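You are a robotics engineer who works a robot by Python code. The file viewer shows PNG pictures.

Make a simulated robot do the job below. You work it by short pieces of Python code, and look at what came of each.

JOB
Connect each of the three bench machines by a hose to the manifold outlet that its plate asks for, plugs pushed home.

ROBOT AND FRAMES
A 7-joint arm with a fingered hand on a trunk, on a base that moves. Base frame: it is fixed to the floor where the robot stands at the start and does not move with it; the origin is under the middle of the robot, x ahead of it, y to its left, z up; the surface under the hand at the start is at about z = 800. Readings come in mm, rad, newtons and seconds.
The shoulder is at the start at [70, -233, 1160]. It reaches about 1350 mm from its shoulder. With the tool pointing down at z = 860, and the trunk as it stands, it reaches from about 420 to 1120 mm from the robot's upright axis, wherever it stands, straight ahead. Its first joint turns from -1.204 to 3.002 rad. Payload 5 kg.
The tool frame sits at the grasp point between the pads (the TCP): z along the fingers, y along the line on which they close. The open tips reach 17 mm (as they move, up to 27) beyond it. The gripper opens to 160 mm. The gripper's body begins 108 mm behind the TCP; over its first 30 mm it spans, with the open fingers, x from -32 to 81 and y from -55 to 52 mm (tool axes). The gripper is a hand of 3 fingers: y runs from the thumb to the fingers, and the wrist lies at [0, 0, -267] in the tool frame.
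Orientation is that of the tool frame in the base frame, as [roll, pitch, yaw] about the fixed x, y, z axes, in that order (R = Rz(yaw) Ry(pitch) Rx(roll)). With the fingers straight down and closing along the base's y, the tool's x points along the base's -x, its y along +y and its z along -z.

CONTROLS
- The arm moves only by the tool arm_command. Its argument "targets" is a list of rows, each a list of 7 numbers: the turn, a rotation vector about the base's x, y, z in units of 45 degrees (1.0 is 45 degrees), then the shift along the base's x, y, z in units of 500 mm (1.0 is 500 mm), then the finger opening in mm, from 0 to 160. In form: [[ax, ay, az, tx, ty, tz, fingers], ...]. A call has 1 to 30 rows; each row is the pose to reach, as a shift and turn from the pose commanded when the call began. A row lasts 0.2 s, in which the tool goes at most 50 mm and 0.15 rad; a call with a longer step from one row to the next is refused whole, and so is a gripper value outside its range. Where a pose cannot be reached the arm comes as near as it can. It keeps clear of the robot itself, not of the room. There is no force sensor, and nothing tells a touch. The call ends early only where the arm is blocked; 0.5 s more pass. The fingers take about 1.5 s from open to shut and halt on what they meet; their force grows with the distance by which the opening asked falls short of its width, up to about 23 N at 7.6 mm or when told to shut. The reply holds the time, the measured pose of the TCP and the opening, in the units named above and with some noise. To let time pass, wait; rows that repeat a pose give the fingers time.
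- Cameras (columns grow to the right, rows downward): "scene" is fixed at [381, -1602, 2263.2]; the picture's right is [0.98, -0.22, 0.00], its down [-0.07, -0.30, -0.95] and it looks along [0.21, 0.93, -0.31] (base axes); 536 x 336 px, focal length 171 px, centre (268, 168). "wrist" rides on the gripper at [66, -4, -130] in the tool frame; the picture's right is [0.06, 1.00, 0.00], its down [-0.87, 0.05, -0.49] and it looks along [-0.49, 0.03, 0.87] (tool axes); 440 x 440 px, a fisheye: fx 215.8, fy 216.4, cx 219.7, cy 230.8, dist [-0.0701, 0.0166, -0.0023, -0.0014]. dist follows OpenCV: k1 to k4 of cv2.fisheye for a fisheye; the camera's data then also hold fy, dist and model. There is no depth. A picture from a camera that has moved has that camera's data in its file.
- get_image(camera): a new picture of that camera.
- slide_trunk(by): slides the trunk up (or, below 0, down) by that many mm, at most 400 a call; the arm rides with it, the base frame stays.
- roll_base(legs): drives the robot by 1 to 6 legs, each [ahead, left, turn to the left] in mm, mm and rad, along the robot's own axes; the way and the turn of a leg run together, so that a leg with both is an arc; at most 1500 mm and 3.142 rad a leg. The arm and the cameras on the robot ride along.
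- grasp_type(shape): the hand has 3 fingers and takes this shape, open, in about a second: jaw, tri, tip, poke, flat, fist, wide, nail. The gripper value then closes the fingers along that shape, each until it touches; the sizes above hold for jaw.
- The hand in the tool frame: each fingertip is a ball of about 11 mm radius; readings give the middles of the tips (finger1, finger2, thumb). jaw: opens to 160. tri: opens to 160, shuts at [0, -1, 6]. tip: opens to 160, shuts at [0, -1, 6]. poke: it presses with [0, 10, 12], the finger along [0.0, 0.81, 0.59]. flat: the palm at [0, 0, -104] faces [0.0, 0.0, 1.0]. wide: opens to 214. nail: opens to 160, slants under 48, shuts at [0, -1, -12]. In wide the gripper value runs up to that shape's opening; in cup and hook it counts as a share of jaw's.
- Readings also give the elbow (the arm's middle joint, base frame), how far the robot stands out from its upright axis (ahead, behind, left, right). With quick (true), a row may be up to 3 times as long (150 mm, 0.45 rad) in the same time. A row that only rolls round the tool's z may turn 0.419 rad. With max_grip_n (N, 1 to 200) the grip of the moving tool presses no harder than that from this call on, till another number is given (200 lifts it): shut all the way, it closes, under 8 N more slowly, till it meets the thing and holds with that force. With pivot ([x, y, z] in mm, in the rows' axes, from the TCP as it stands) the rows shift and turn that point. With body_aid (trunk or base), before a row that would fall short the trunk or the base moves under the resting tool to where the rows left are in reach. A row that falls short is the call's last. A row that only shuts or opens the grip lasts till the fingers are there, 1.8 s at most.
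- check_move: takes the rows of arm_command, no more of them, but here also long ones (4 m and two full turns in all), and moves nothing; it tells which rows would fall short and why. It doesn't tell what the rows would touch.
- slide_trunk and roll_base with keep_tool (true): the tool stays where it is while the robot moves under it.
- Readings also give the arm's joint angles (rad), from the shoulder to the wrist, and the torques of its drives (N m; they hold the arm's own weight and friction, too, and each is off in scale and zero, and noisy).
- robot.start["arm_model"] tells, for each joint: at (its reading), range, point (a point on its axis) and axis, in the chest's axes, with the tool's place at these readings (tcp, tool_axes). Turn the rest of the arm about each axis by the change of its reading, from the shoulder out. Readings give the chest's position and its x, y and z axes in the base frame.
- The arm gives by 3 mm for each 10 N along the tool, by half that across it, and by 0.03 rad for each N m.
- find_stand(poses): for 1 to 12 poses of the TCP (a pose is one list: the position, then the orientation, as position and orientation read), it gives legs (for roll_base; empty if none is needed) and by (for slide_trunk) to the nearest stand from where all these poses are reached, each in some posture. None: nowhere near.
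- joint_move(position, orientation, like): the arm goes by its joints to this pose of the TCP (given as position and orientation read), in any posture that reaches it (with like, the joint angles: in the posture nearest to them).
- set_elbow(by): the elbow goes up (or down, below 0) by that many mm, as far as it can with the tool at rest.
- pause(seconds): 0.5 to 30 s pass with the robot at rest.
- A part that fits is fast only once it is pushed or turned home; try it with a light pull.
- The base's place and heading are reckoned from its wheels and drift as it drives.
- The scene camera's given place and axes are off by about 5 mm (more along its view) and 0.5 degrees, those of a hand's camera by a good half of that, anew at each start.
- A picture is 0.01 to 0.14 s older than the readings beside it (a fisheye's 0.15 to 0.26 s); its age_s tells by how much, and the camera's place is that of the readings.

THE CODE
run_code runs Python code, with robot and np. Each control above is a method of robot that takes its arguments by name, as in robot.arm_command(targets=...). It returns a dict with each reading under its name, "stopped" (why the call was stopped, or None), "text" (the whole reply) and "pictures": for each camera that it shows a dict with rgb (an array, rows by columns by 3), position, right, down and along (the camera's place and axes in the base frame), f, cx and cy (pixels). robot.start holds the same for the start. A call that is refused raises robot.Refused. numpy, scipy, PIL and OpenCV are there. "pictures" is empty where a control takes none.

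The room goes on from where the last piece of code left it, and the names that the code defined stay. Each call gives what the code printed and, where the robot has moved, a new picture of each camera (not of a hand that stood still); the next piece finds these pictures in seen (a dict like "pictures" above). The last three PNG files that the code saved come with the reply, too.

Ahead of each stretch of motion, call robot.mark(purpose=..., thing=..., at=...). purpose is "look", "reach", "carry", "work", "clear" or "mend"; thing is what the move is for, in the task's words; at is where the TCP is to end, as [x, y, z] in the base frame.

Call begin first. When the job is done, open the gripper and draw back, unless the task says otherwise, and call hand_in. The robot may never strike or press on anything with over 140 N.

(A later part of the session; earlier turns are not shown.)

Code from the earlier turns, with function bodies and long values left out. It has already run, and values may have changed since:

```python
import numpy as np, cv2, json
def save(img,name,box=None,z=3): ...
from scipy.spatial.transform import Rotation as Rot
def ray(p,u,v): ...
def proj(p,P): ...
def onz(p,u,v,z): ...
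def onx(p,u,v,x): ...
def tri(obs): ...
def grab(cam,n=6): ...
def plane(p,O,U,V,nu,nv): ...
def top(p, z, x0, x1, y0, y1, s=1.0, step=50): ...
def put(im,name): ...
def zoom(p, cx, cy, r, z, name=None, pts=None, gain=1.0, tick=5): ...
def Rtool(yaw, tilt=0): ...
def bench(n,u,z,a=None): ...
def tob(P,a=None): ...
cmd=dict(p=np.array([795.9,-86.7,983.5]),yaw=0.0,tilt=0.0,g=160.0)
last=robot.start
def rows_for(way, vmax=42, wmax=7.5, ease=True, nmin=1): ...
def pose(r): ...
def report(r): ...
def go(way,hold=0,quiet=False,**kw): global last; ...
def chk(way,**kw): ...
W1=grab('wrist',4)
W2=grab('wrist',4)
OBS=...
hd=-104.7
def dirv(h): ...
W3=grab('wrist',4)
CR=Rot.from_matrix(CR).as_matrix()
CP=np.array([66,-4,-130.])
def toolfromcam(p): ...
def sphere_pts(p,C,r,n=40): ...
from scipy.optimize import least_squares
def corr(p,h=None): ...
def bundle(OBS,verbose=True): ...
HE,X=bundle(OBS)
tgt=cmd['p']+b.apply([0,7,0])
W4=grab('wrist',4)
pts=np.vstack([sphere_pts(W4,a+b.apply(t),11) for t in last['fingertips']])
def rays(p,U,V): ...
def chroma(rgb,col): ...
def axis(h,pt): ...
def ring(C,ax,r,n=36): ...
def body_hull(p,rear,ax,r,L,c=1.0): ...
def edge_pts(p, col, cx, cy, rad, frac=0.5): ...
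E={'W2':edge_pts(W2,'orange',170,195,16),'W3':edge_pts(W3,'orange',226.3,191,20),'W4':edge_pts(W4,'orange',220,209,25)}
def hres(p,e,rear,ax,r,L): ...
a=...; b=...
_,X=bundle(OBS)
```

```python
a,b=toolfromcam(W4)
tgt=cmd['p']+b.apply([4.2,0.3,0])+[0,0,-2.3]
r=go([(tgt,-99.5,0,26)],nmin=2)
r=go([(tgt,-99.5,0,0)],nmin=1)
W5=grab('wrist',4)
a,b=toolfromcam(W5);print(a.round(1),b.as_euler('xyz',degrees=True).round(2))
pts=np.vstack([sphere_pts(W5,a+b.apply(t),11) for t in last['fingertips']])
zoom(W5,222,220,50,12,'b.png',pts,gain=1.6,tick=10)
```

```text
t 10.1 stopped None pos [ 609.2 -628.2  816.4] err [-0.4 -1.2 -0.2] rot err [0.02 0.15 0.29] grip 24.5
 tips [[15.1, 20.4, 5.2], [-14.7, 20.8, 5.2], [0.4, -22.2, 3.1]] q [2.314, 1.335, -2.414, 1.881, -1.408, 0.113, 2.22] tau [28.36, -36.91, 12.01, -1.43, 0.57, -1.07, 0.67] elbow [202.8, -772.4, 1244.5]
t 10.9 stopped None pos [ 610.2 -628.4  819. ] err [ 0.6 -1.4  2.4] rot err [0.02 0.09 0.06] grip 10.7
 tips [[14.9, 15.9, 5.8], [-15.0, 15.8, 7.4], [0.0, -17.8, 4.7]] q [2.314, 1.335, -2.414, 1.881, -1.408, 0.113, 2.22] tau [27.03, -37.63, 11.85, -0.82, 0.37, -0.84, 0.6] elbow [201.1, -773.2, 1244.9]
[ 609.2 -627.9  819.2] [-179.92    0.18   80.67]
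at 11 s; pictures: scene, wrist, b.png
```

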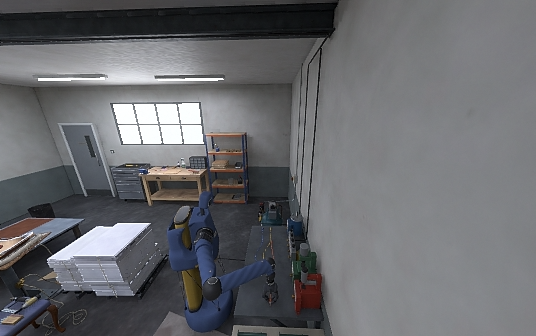

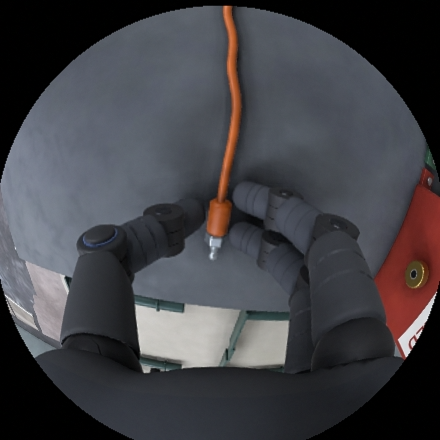

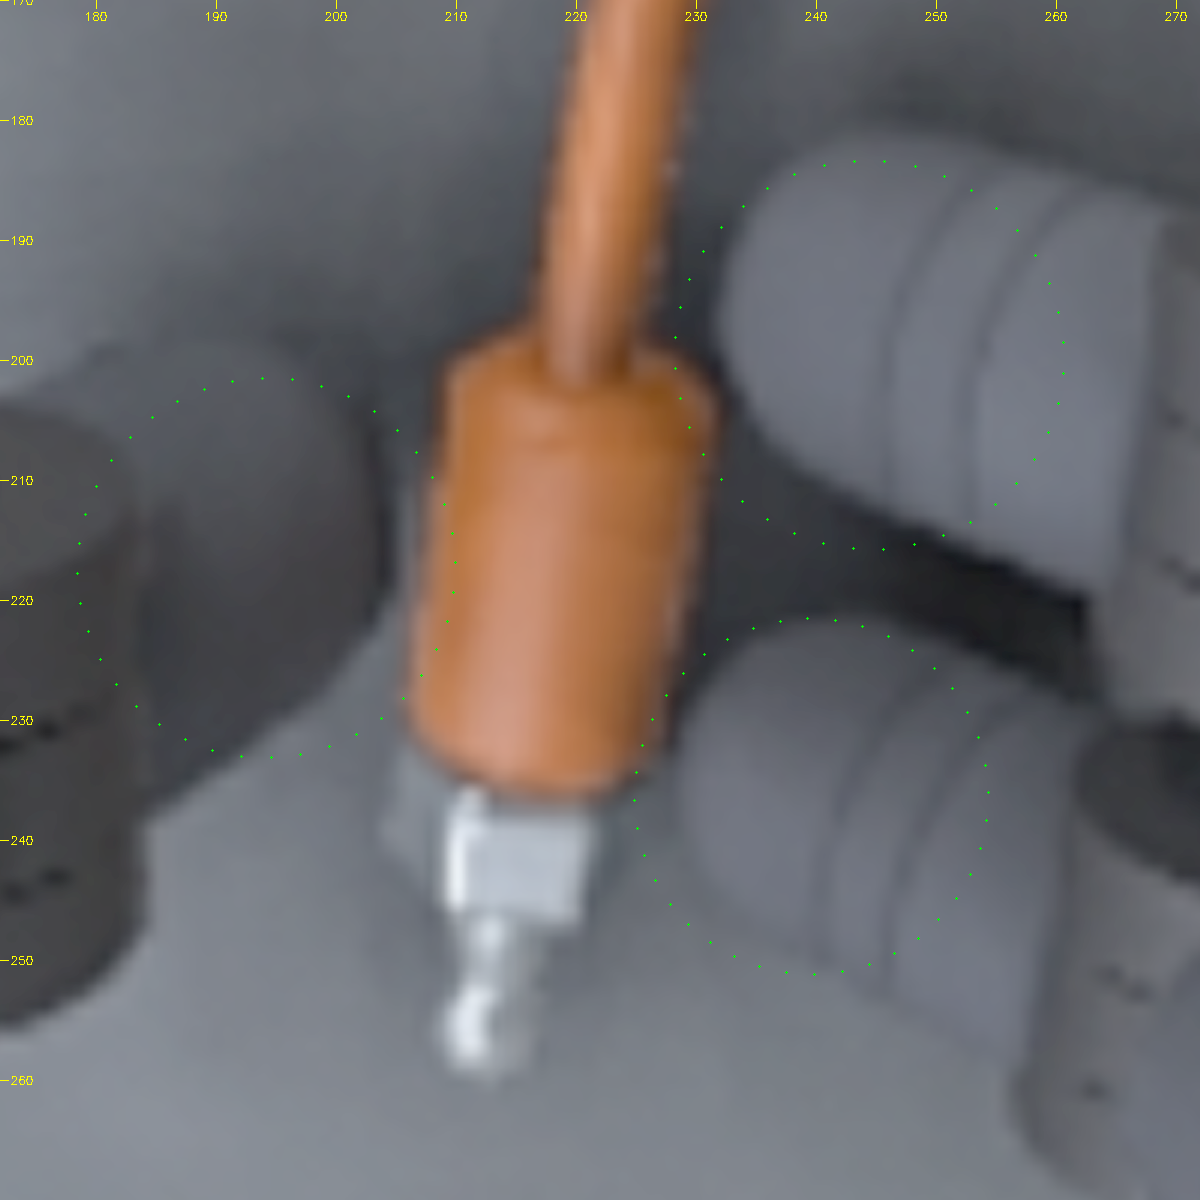

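```python
def camT(h=None):
    # wrist camera in tool coordinates
    p=dict(W5); p['position']=CP.copy(); p['right'],p['down'],p['along']=CR
    return corr(p,h)
def intool(W,h=None):
    p=camT(h); p['rgb']=W['rgb']; return p
E5=edge_pts(W5,'orange',218.5,217,25)
for he in(np.zeros(6),HE):
  for zt in (6,8.3,10):
    T=intool(W5,he)
    s=least_squares(lambda x:hres(T,E5,np.r_[x[:2],zt],axis(x[2],0),x[3],x[4]),[9,0,184,7.5,24],loss='soft_l1',f_scale=0.3)
    print(zt,s.x.round(2),np.median(abs(s.fun)).round(2),'tip',onz(T,212.6,257.3,zt).round(1))
SOCK=dict(X)
tipT=np.array([-38.5,-1.0,8.3])
yaw=-10.5
pre=SOCK['red']-25*dirv(-15)-Rtool(yaw).apply(tipT)-np.array([-1.3,-1.1,1.8])
print(pre)
robot.mark(purpose='carry',thing='orange hose plug to the bench stapler',at=[float(x) for x in pre])
p0=cmd['p'].copy()
rows1,Q=rows_for([(p0+[0,0,18],-99.5,0,0),(p0+[25,-3,42],-78,0,0),(pre-dirv(-15)*25+[0,0,0],-22,0,0),(pre,yaw,0,0)],vmax=14,wmax=6)
print(len(rows1));print(Q.round(1))
```

```text
6 [1.2480e+01 1.1000e-01 1.8511e+02 7.3300e+00 2.3690e+01] 0.14 tip [-34.4  -3.4   6. ]
8.3 [1.1560e+01 1.8000e-01 1.8511e+02 7.4500e+00 2.4070e+01] 0.14 tip [-36.1  -3.4   8.3]
10 [ 10.89   0.23 185.11   7.54  24.35] 0.14 tip [-37.4  -3.4  10. ]
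6 [  7.95   3.04 184.9    7.35  23.76] 0.14 tip [-39.2  -0.3   6. ]
8.3 [  7.02   3.11 184.9    7.47  24.14] 0.14 tip [-41.   -0.3   8.3]
10 [  6.33   3.16 184.89   7.56  24.41] 0.14 tip [-42.2  -0.3  10. ]
[ 715.7355436  -658.20705521  869.88820791]
19
[[ 609.6 -627.   823.2  -99.5    0.     0. ]
 [ 609.6 -627.   835.1  -99.5    0.     0. ]
 [ 612.9 -627.3  843.5  -96.7    0.     0. ]
 [ 620.1 -628.1  850.6  -90.6    0.     0. ]
 [ 628.6 -629.1  856.   -83.3    0.     0. ]
 [ 635.7 -630.2  859.   -77.     0.     0. ]
 [ 641.3 -631.4  861.   -71.5    0.     0. ]
 [ 646.5 -633.   862.8  -65.9    0.     0. ]
 [ 651.4 -634.8  864.4  -60.4    0.     0. ]
 [ 656.2 -636.9  865.8  -54.8    0.     0. ]
 [ 661.  -639.1  867.1  -49.3    0.     0. ]
 [ 666.1 -641.5  868.1  -43.8    0.     0. ]
 [ 671.5 -644.   868.9  -38.2    0.     0. ]
 [ 677.6 -646.6  869.4  -32.7    0.     0. ]
 [ 684.4 -649.3  869.8  -27.1    0.     0. ]
 [ 692.2 -651.9  869.9  -21.6    0.     0. ]
 [ 703.  -654.9  869.9  -16.     0.     0. ]
 [ 711.9 -657.2  869.9  -12.2    0.     0. ]
 [ 715.7 -658.2  869.9  -10.5    0.     0. ]]
at 11 s; pictures: none, as the robot has not moved
```

```python
tipT=np.array([-41,-0.3,8.3]); yaw=-10.0
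pre=SOCK['red']-20*dirv(-15)-Rtool(yaw).apply(tipT)-np.array([-1.3,-1.1,1.8])
r=go([(p0+[0,0,18],-99.5,0,0),(p0+[25,-3,42],-78,0,0),(pre-dirv(-15)*25,-22,0,0),(pre,yaw,0,0)],vmax=18,wmax=7.5)
W6=grab('wrist',4)
a,b=toolfromcam(W6);print(a.round(1),b.as_euler('xyz',degrees=True).round(2))
zoom(W6,218,245,60,11,'b.png',gain=1.3,tick=10)
save(W6['rgb'][::-1,::-1],'a.png',None,2.5)
```

```text
t 14.8 stopped None pos [ 717.1 -659.5  871.2] err [-0.8  0.6  1.3] rot err [0.11 0.1  0.11] grip 0.0
 tips [[15.3, 4.3, 5.1], [-14.2, 4.1, 4.9], [0.5, -6.9, 3.3]] q [2.299, 1.119, -2.464, 1.599, -1.337, 0.286, 0.55] tau [37.69, -37.64, 13.36, -3.68, 0.72, -1.24, 0.68] elbow [289.0, -726.3, 1312.5]
[ 716.6 -659.4  870.4] [1.7994e+02 2.0000e-02 1.7031e+02]
at 15 s; pictures: scene, wrist, b.png, a.png
```

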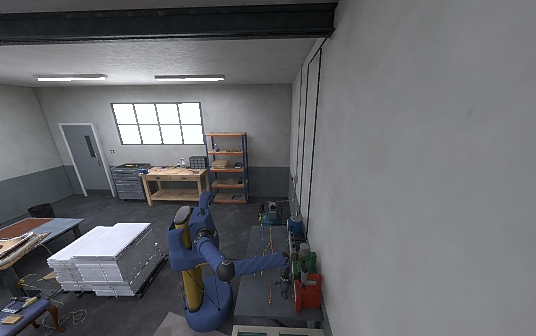

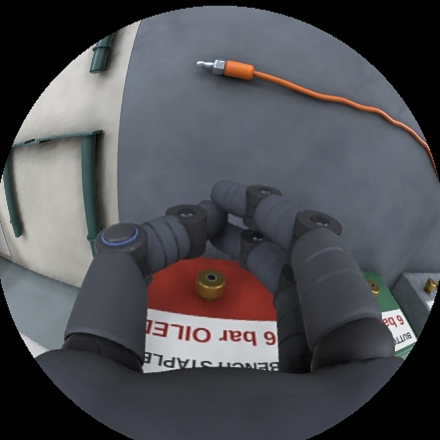

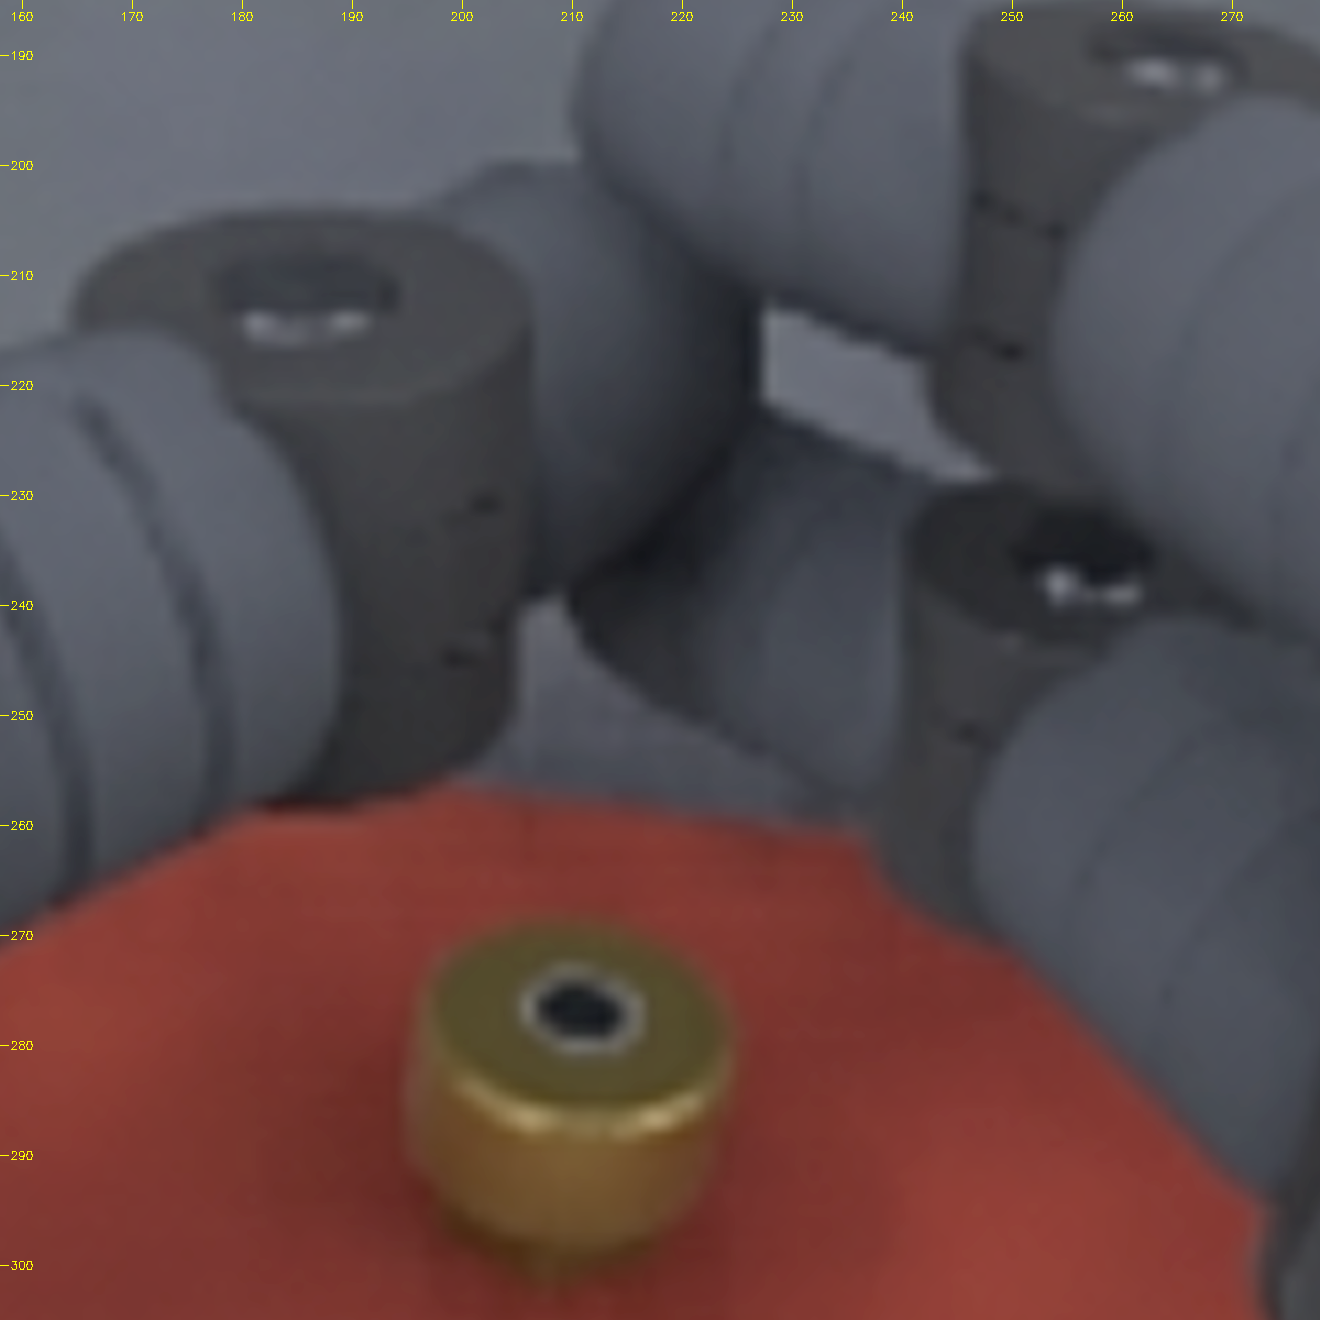

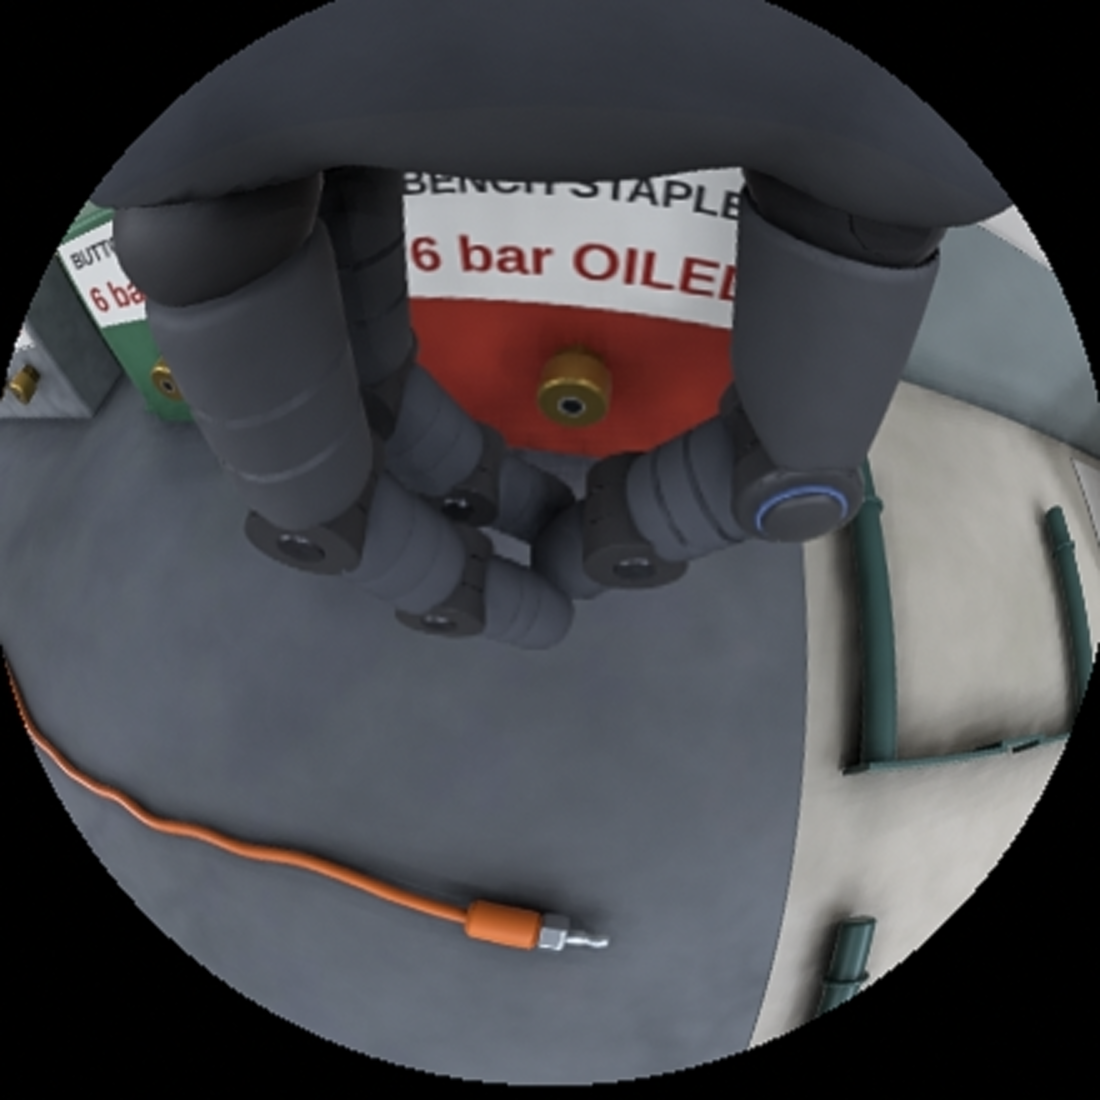

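```python
put(np.hstack([zoom(W6,226,68,36,10),zoom(W6,374,287,12,30)]),'a.png')
put(np.hstack([zoom(W6,431,286,9,30),zoom(W6,210,278,18,15)]),'b.png')
C6=corr(W6)
a_=onz(C6,252.5,72,810);b_=onz(C6,197,63,810);print(a_,b_,np.linalg.norm(a_-b_),np.degrees(np.arctan2(*(b_-a_)[1::-1])))
put(top(C6,810,520,760,-720,-400,3,20),'c.png')
```

```text
[ 609.70939802 -617.04029196  810.        ] [ 595.95527776 -663.66216915  810.        ] 48.60838669044999 -106.43681272420507
at 15 s; pictures: a.png, b.png, c.png
```

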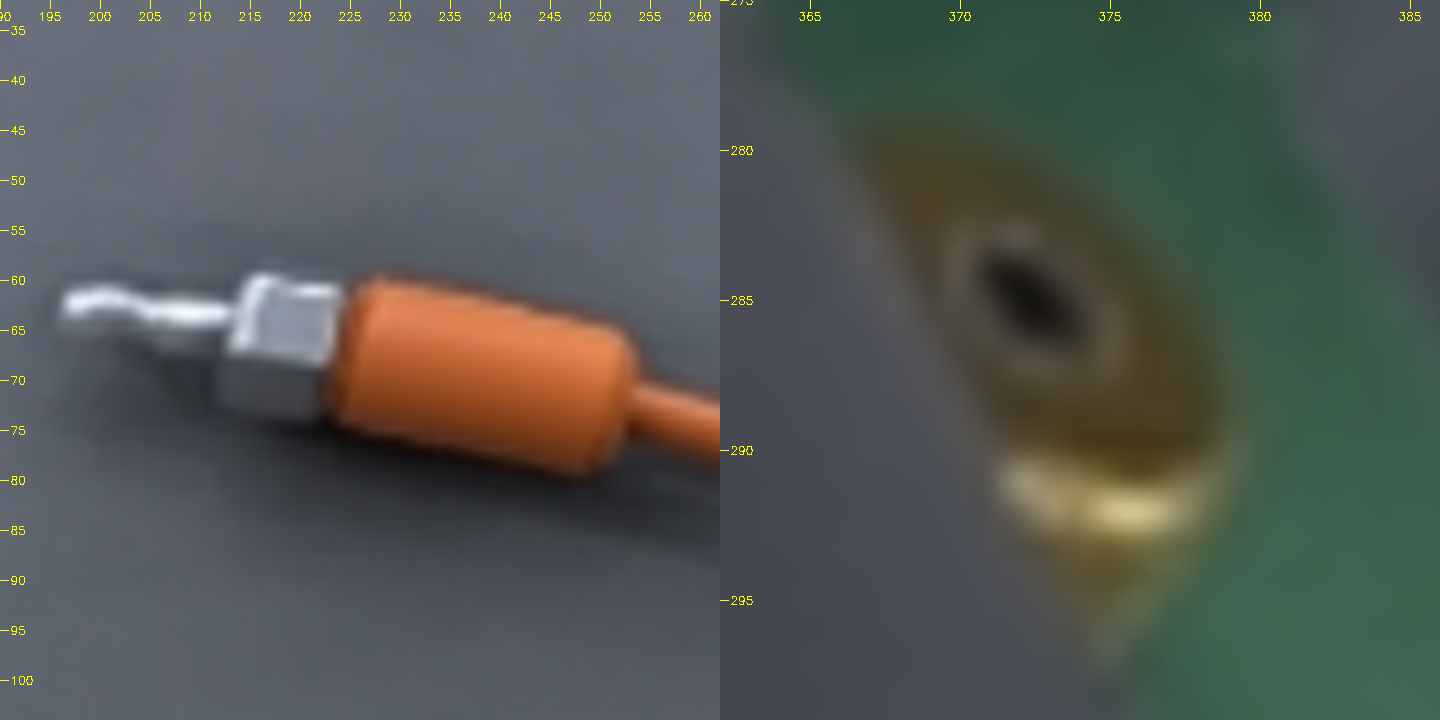

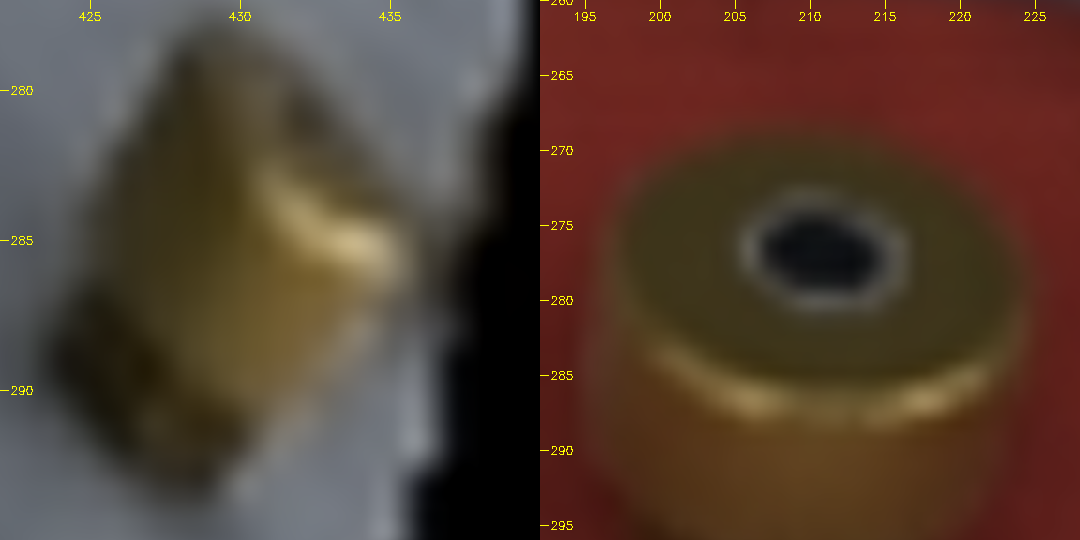

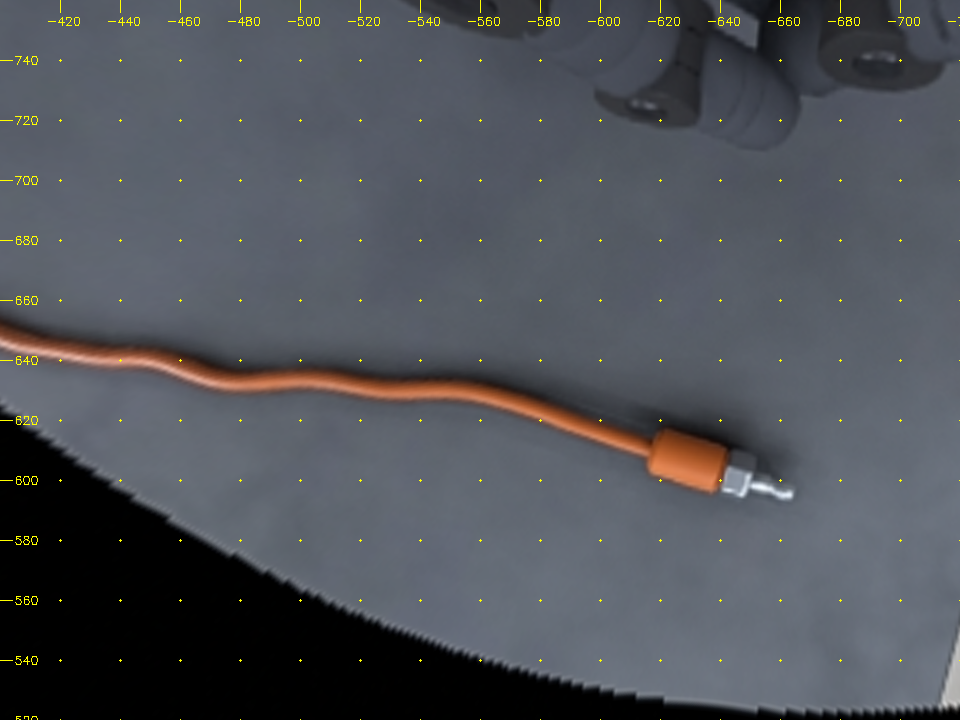

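```python
OBS['red'].append(('W6',210.7,276.8)); OBS['green'].append(('W6',372.5,285.0))
def bundle2(OBS,verbose=True,sp=0.6,sr=0.1):
    names=list(OBS); X0=[tri([(globals()[k],u,v) for k,u,v in OBS[n]])[0] for n in names]
    views=sorted({k for n in names for k,_,_ in OBS[n]}); nv=len(views)
    def res(x):
        h=x[:6]; V=x[6:6+6*nv].reshape(-1,6); X=x[6+6*nv:].reshape(-1,3); C={k:corr(globals()[k],h+V[i]) for i,k in enumerate(views)}
        e=[]
        for n,P in zip(names,X):
            w=0.25 if n in('red','green','blue','o1','o2','o3','o4') else 0.6
            for k,u,v in OBS[n]: e+=list((proj(C[k],P)-[u,v])/w)
        return np.r_[e,h[:3]/2.5,h[3:]/0.3,(V[:,:3]/sp).ravel(),(V[:,3:]/sr).ravel()]
    s=least_squares(res,np.r_[np.zeros(6+6*nv),np.ravel(X0)])
    sd=np.sqrt(np.diag(np.linalg.inv(s.jac.T@s.jac)))
    X=dict(zip(names,s.x[6+6*nv:].reshape(-1,3))); V=dict(zip(views,s.x[6:6+6*nv].reshape(-1,6)))
    if verbose:
        print('HE',s.x[:6].round(2),'sd',sd[:6].round(2),'rms',np.sqrt(np.mean(s.fun**2)).round(2))
        for i,n in enumerate(names): print(n,X[n].round(1),tob(X[n]).round(1),sd[6+6*nv+3*i:9+6*nv+3*i].round(1))
    return s.x[:6],X,V
HE,X,V=bundle2(OBS)
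C6=corr(W6,HE+V['W6'])
a_=onz(C6,252.8,72.3,810);b_=onz(C6,196.5,63.3,810);print(a_,b_,np.linalg.norm(a_-b_),np.degrees(np.arctan2(*(b_-a_)[1::-1])))
robot.mark(purpose='mend',thing='orange hose, right plug',at=[607,-626,810])
r=robot.grasp_type(shape='nail'); print(r['text']); cmd['g']=160
```

```text
HE [ 1.43  2.82  1.6  -0.23  0.13 -0.11] sd [0.92 1.39 2.21 0.17 0.13 0.12] rms 0.43
green [ 823.3 -488.2  864.3] [ 921.7 -258.5  864.3] [0.9 1.4 2.6]
o1 [934.7 -59.2 867.5] [918.2 184.7 867.5] [2.  1.4 3.3]
olrear [770.   -7.  813.3] [745.6 192.5 813.3] [1.5 1.8 4. ]
o4 [ 875.9 -289.6  864. ] [921. -53. 864.] [2.3 1.7 3.1]
orrear [ 609.7 -621.6  810. ] [ 749.9 -442.6  810. ] [0.9 1.4 4. ]
ortip [ 598.  -665.6  812.6] [ 749.9 -488.2  812.6] [0.9 2.3 4.5]
ytip [ 574.1 -395.2  812. ] [ 656.8 -233.1  812. ] [0.9 1.1 3.3]
btip [ 508.  -392.4  810.6] [ 592.2 -247.5  810.6] [1.1 1.1 3.4]
ymid [ 587.3 -361.4  812.2] [ 660.8 -197.1  812.2] [0.9 1.2 3.4]
bmid [ 520.  -357.5  811.6] [ 594.8 -210.8  811.6] [1.1 1.2 3.4]
sred [ 835.2 -603.8  812.4] [ 963.  -367.1  812.4] [2.6 1.3 3.3]
sgreen [ 840.7 -579.1  813. ] [ 961.9 -341.8  813. ] [2.5 1.1 3.3]
red [ 773.6 -671.7  865.2] [ 921.1 -448.6  865.2] [1.3 1.2 2.9]
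[ 609.03351966 -617.79437276  810.        ] [ 595.15991391 -665.09692814  810.        ] 49.29511823905145 -106.3461522791886
time_s: 16.0
position: [717.0, -659.6, 871.3]
orientation: [3.14, 0.0, 2.967]
grip_width: 159.3
shape: nail
fingertips: [[14.5, 86.0, 7.8], [-14.6, 84.9, 7.9], [0.0, -85.6, 6.7]]
joint angles: [2.299, 1.119, -2.464, 1.599, -1.337, 0.286, 0.552]
joint torques: [37.15, -35.23, 13.5, -3.85, 0.5, -0.96, 0.74]
elbow: [288.4, -727.5, 1315.8]
trunk travel left (down, up): [-550.0, 390.0]
robot x, y, heading: [0.9, 0.6, -0.001]
stands out: [772.0, 280.0, 280.0, 820.0]
chest position: [11.0, -0.6, 1160.0]
chest axes: [[1.0, 0.0, -0.0093], [0.0, 1.0, 0.0003], [0.0093, -0.0003, 1.0]]
at 16 s; pictures: scene, wrist
```

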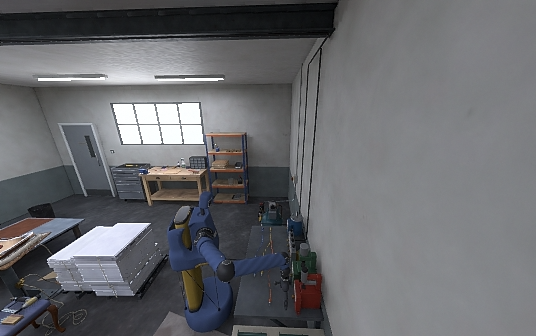

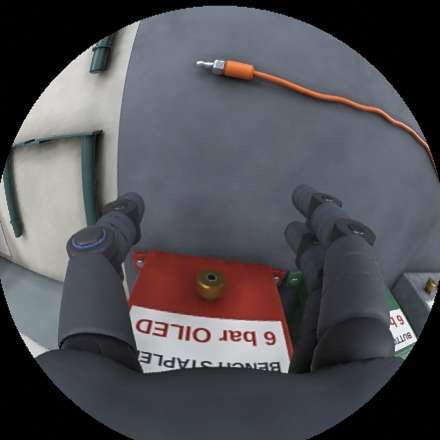

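```python
Wn=grab('wrist',3)
OFF=np.array([-1.5,-0.9,1.5])  # measured minus commanded
hd=-106.3; G=np.array([609,-617.8,810])+9.5*dirv(hd)
tgt=np.r_[G[:2],836]-OFF
r=go([(cmd['p']+[-50,14,-2],-42,0,70),(tgt+[0,0,6],-98,0,27),(tgt,hd+3,0,27)])
W7=grab('wrist',4)
a,b=toolfromcam(W7);print(a.round(1),b.as_euler('xyz',degrees=True).round(2))
pts=np.vstack([sphere_pts(W7,a+b.apply(t),11) for t in last['fingertips']])
zoom(W7,222,220,70,9,'b.png',pts,gain=1.7,tick=10)
```

```text
t 19.6 stopped None pos [ 606.9 -625.7  837.4] err [-0.9  0.3  2.9] rot err [-0.23  0.27  0.19] grip 26.9
 tips [[15.2, 24.3, -13.0], [-15.0, 23.7, -11.8], [0.5, -25.6, -14.5]] q [2.325, 1.342, -2.381, 1.888, -1.454, 0.122, 2.286] tau [27.41, -39.46, 13.45, -1.3, 0.47, -0.85, 0.6] elbow [201.2, -773.7, 1247.7]
[ 606.6 -626.2  835.9] [-179.71    0.21   76.93]
at 20 s; pictures: scene, wrist, b.png
```

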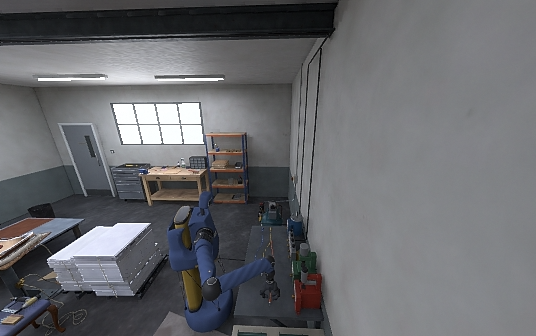

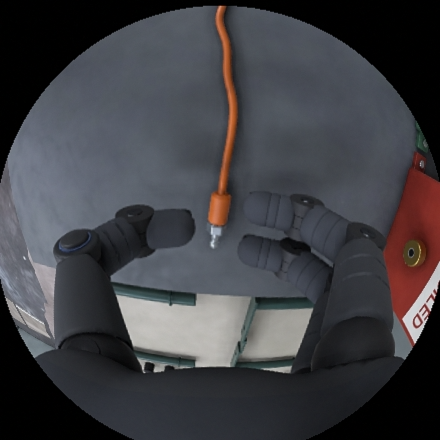

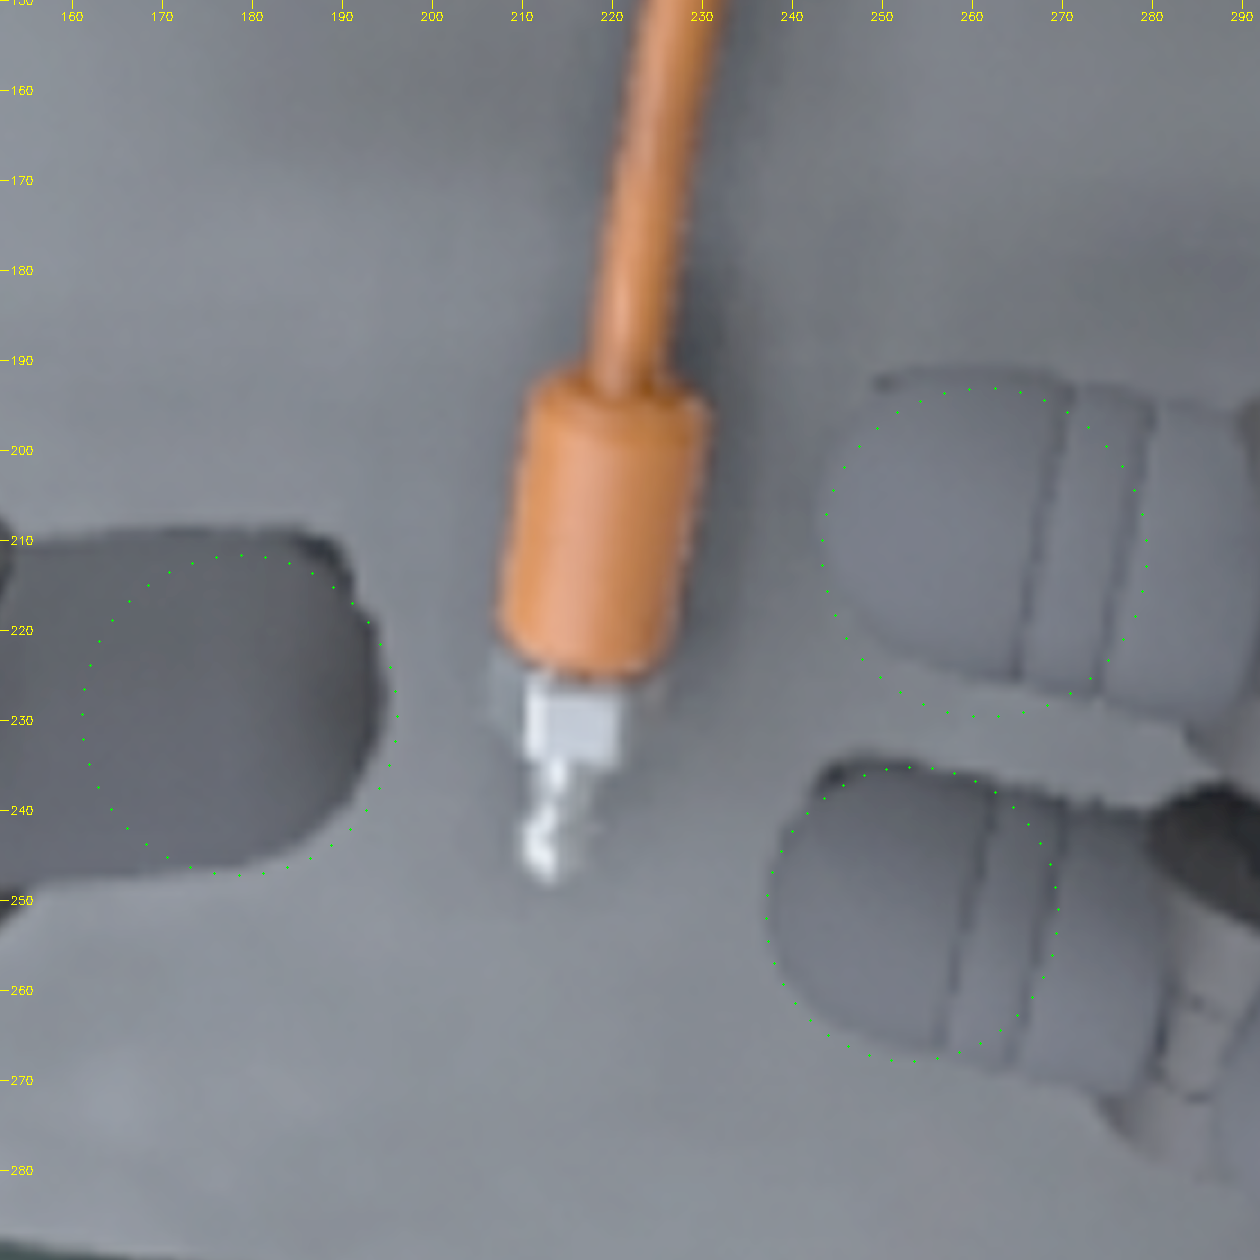

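```python
HT=np.array([0.2,1.4,0,0,0,0])
def fitplug(W,col,cx,cy,rad,zt=None,show=None,x0=None,pitch=False,mask=None):
    T=intool(W,HT); e=edge_pts(W,col,cx,cy,rad)
    if mask is not None: e=e[mask(e)]
    c=onz(T,cx,cy,zt if zt is not None else 20)
    x0=[c[0]+12,c[1],c[2],180,0] if x0 is None else x0
    if zt is None:
        s=least_squares(lambda x:np.r_[hres(T,e,x[:3],axis(x[3],x[4]),7.5,24.2),x[4]*(0.05 if pitch else 3)],x0,loss='soft_l1',f_scale=0.3); x=s.x; r,L=7.5,24.2
    else:
        s=least_squares(lambda x:hres(T,e,np.r_[x[:2],zt],axis(x[2],0),x[3],x[4]),[x0[0],x0[1],x0[3],7.5,24],loss='soft_l1',f_scale=0.3); x=np.r_[s.x[:2],zt,s.x[2],0]; r,L=s.x[3:]
    print('rear',x[:3].round(2),'dir',x[3:].round(1),'r,L',round(r,2),round(L,2),'res',np.median(abs(s.fun)).round(2),len(e))
    return x,e
x,e=fitplug(W7,'orange',218.5,208,24)
x,e=fitplug(W7,'orange',218.5,208,24,zt=26)
x,e=fitplug(W4,'orange',220,209,25); x,e=fitplug(W3,'orange',226.3,191,20); x,e=fitplug(W5,'orange',218.5,217,25)
```

```text
rear [ 9.44  0.76 26.28] dir [185.2   0. ] r,L 7.5 24.2 res 0.15 85
rear [ 9.34  0.73 26.  ] dir [185.1   0. ] r,L 7.54 23.86 res 0.12 85
rear [15.56  0.36 10.76] dir [180.2   0. ] r,L 7.5 24.2 res 0.15 84
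rear [15.19  6.37 54.45] dir [180.4   0. ] r,L 7.5 24.2 res 0.1 84
rear [10.01  0.48  8.47] dir [185.1   0. ] r,L 7.5 24.2 res 0.14 84
at 20 s; pictures: none, as the robot has not moved
```

```python
a,b=toolfromcam(W7)
tgt=cmd['p']+b.apply([-0.8,0.6,0])+[0,0,-35]
r=go([(tgt,cmd['yaw']-1,0,27)],vmax=12,hold=1)
W8=grab('wrist',4)
a,b=toolfromcam(W8);print(a.round(1),b.as_euler('xyz',degrees=True).round(2),W8['age_s'])
pts=np.vstack([sphere_pts(intool(W8,HT),np.array(t),11) for t in last['fingertips']])
zoom(W8,220,235,60,10,'b.png',pts,gain=1.7,tick=10)
x,e=fitplug(W8,'orange',218,230,30)
```

```text
t 21.0 stopped None pos [ 606.5 -628.3  801.9] err [-1.7 -1.4  2.4] rot err [-0.2  -0.1   0.27] grip 26.9
 tips [[15.2, 24.3, -13.0], [-15.0, 23.7, -11.8], [0.5, -25.6, -14.5]] q [2.297, 1.342, -2.421, 1.888, -1.388, 0.094, 2.306] tau [28.96, -37.04, 14.09, 0.96, 0.5, -0.7, 0.79] elbow [200.4, -773.0, 1235.9]
[ 605.3 -627.8  802.2] [179.94   0.2   75.94] 0.216
rear [10.28  0.27 -8.13] dir [183.8   0. ] r,L 7.5 24.2 res 0.11 84
at 21 s; pictures: scene, wrist, b.png
```

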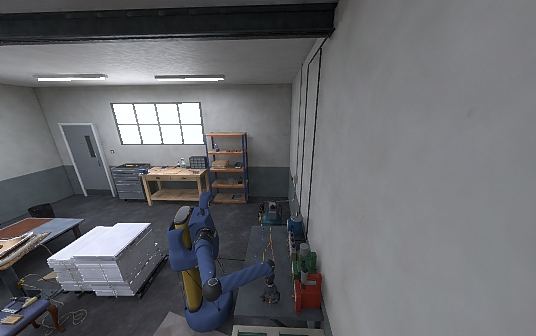

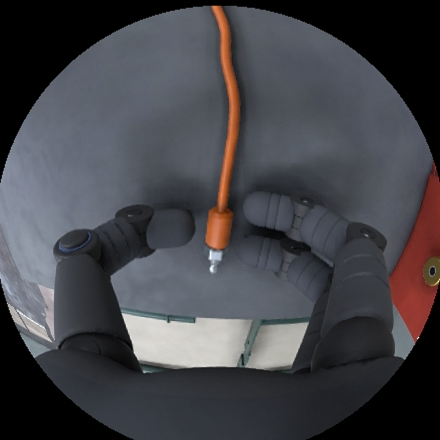

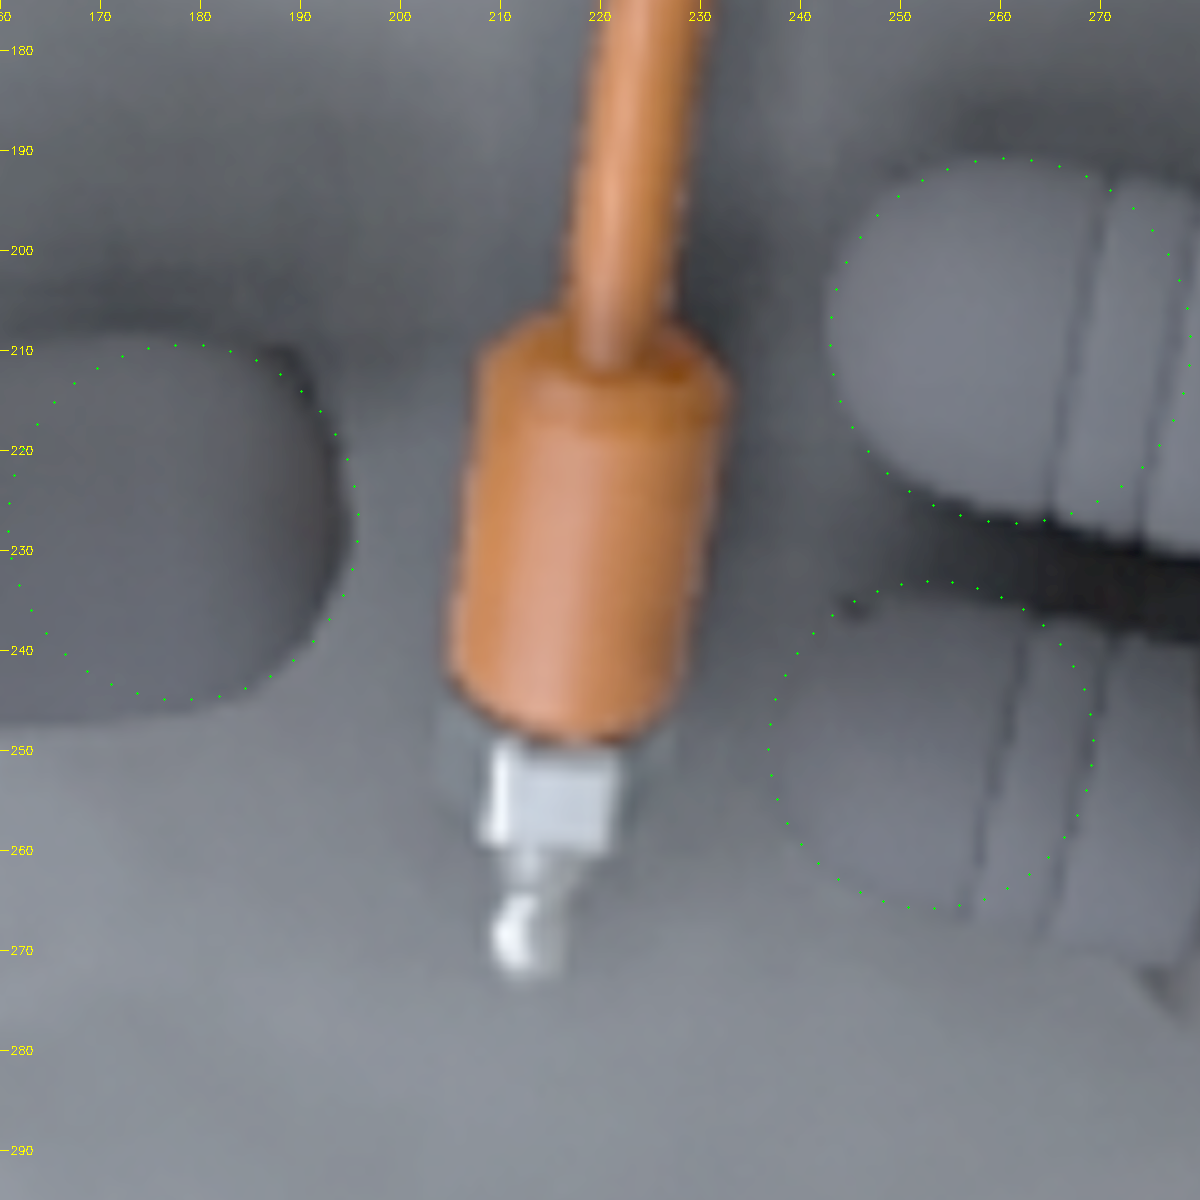

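```python
tgt=cmd['p']+b.apply([1.3,0.3,0])+[0,0,-3]
r=go([(tgt,cmd['yaw'],0,27)],nmin=2)
W8=grab('wrist',4)
a,b=toolfromcam(W8);print(a.round(1),b.as_euler('xyz',degrees=True).round(2),W8['age_s'])
pts=np.vstack([sphere_pts(intool(W8,HT),np.array(t),11) for t in last['fingertips']])
zoom(W8,220,235,60,10,'b.png',pts,gain=1.7,tick=10)
x,e=fitplug(W8,'orange',218,232,30)
```

```text
t 21.8 stopped None pos [ 607.5 -626.8  799.5] err [-1.3 -1.1  3. ] rot err [-0.09 -0.13  0.27] grip 27.1
 tips [[15.2, 24.3, -13.0], [-15.0, 23.7, -11.8], [0.5, -25.6, -14.5]] q [2.238, 1.349, -2.363, 1.883, -1.391, 0.082, 2.304] tau [29.29, -35.0, 13.6, 2.22, 0.51, -0.9, 0.86] elbow [202.9, -773.8, 1232.3]
[ 607.9 -626.4  798.5] [1.800e+02 1.500e-01 7.596e+01] 0.213
rear [  8.96  -0.86 -11.63] dir [183.9   0. ] r,L 7.5 24.2 res 0.15 84
at 22 s; pictures: scene, wrist, b.png
```

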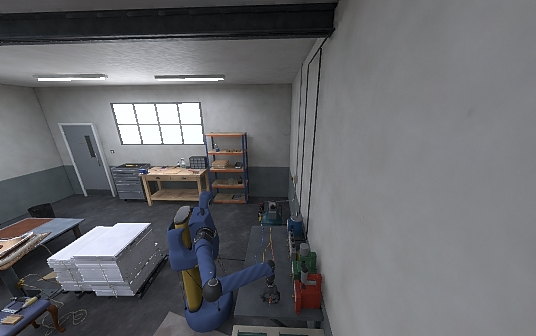

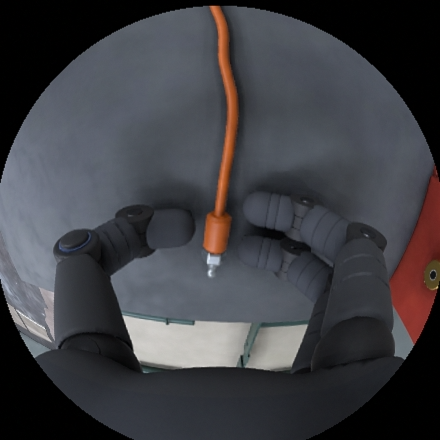

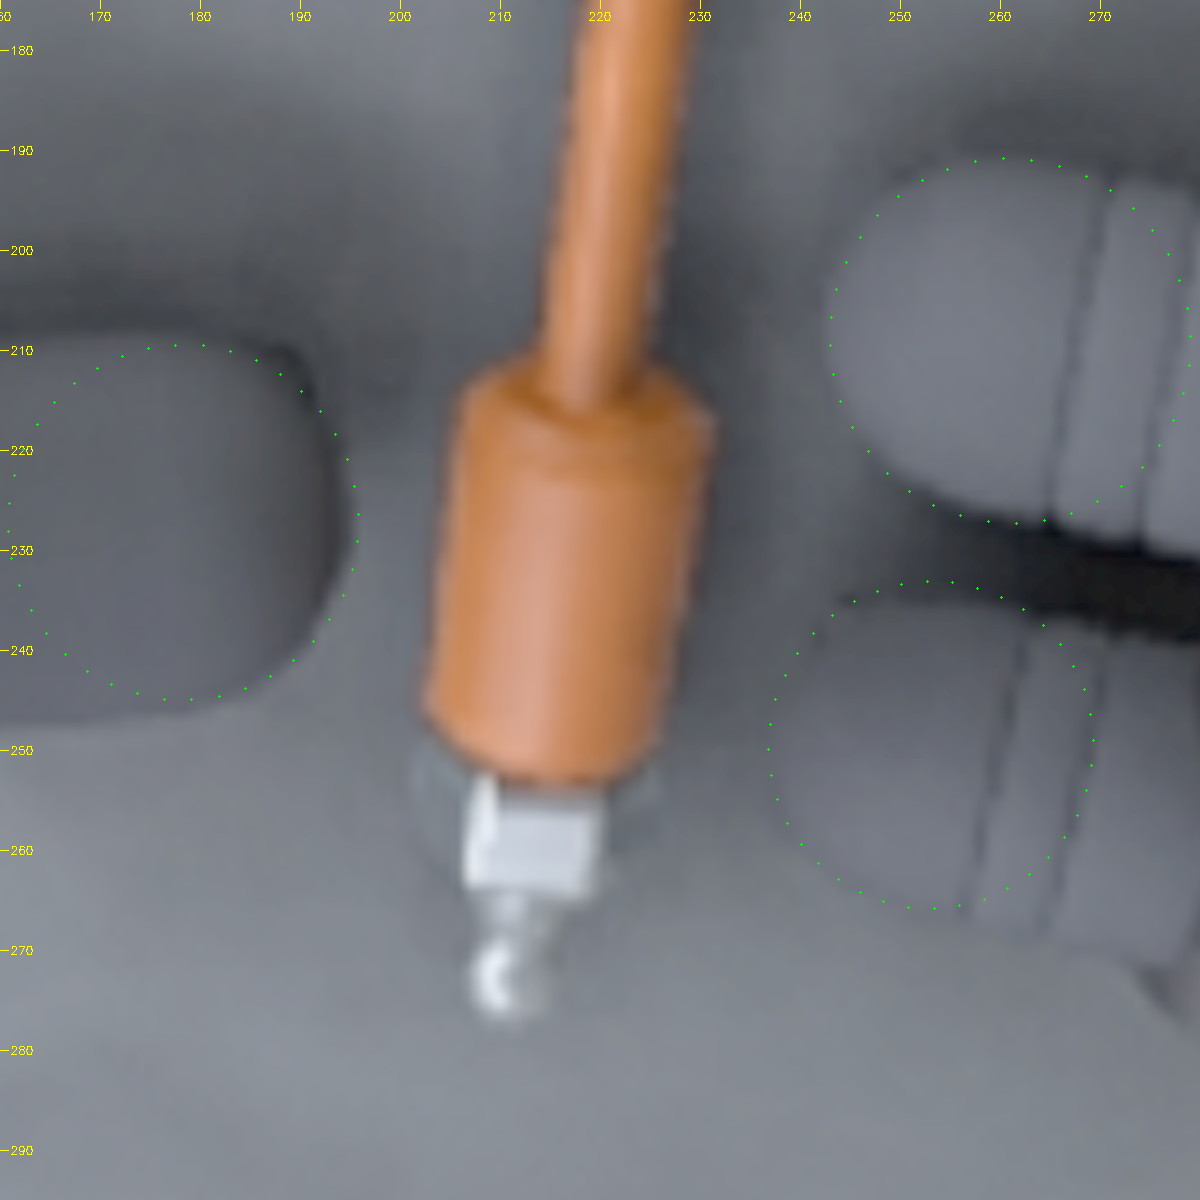

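```python
tips0=[[14.7,90.2,6.4],[-15.3,89.8,6.7],[-0.1,-91.6,4.4]]
pts=np.vstack([sphere_pts(intool(W1,HT),np.array(t),11) for t in tips0])
put(np.hstack([zoom(W1,98,212,30,11,pts=pts,gain=1.7),zoom(W1,335,220,36,330/36,pts=pts,gain=1.7)]),'a.png')
r=robot.get_image(camera='wrist'); print(r['text'])
put(np.hstack([zoom(W8,135,228,70,6,gain=1.9,tick=10),zoom(W8,290,228,70,6,gain=1.9,tick=10)]),'b.png')
S1=grab('scene',6); zoom(S1,270,293,22,20,'c.png',gain=1.6)
```

```text
taken
at 22 s; pictures: a.png, b.png, c.png
```

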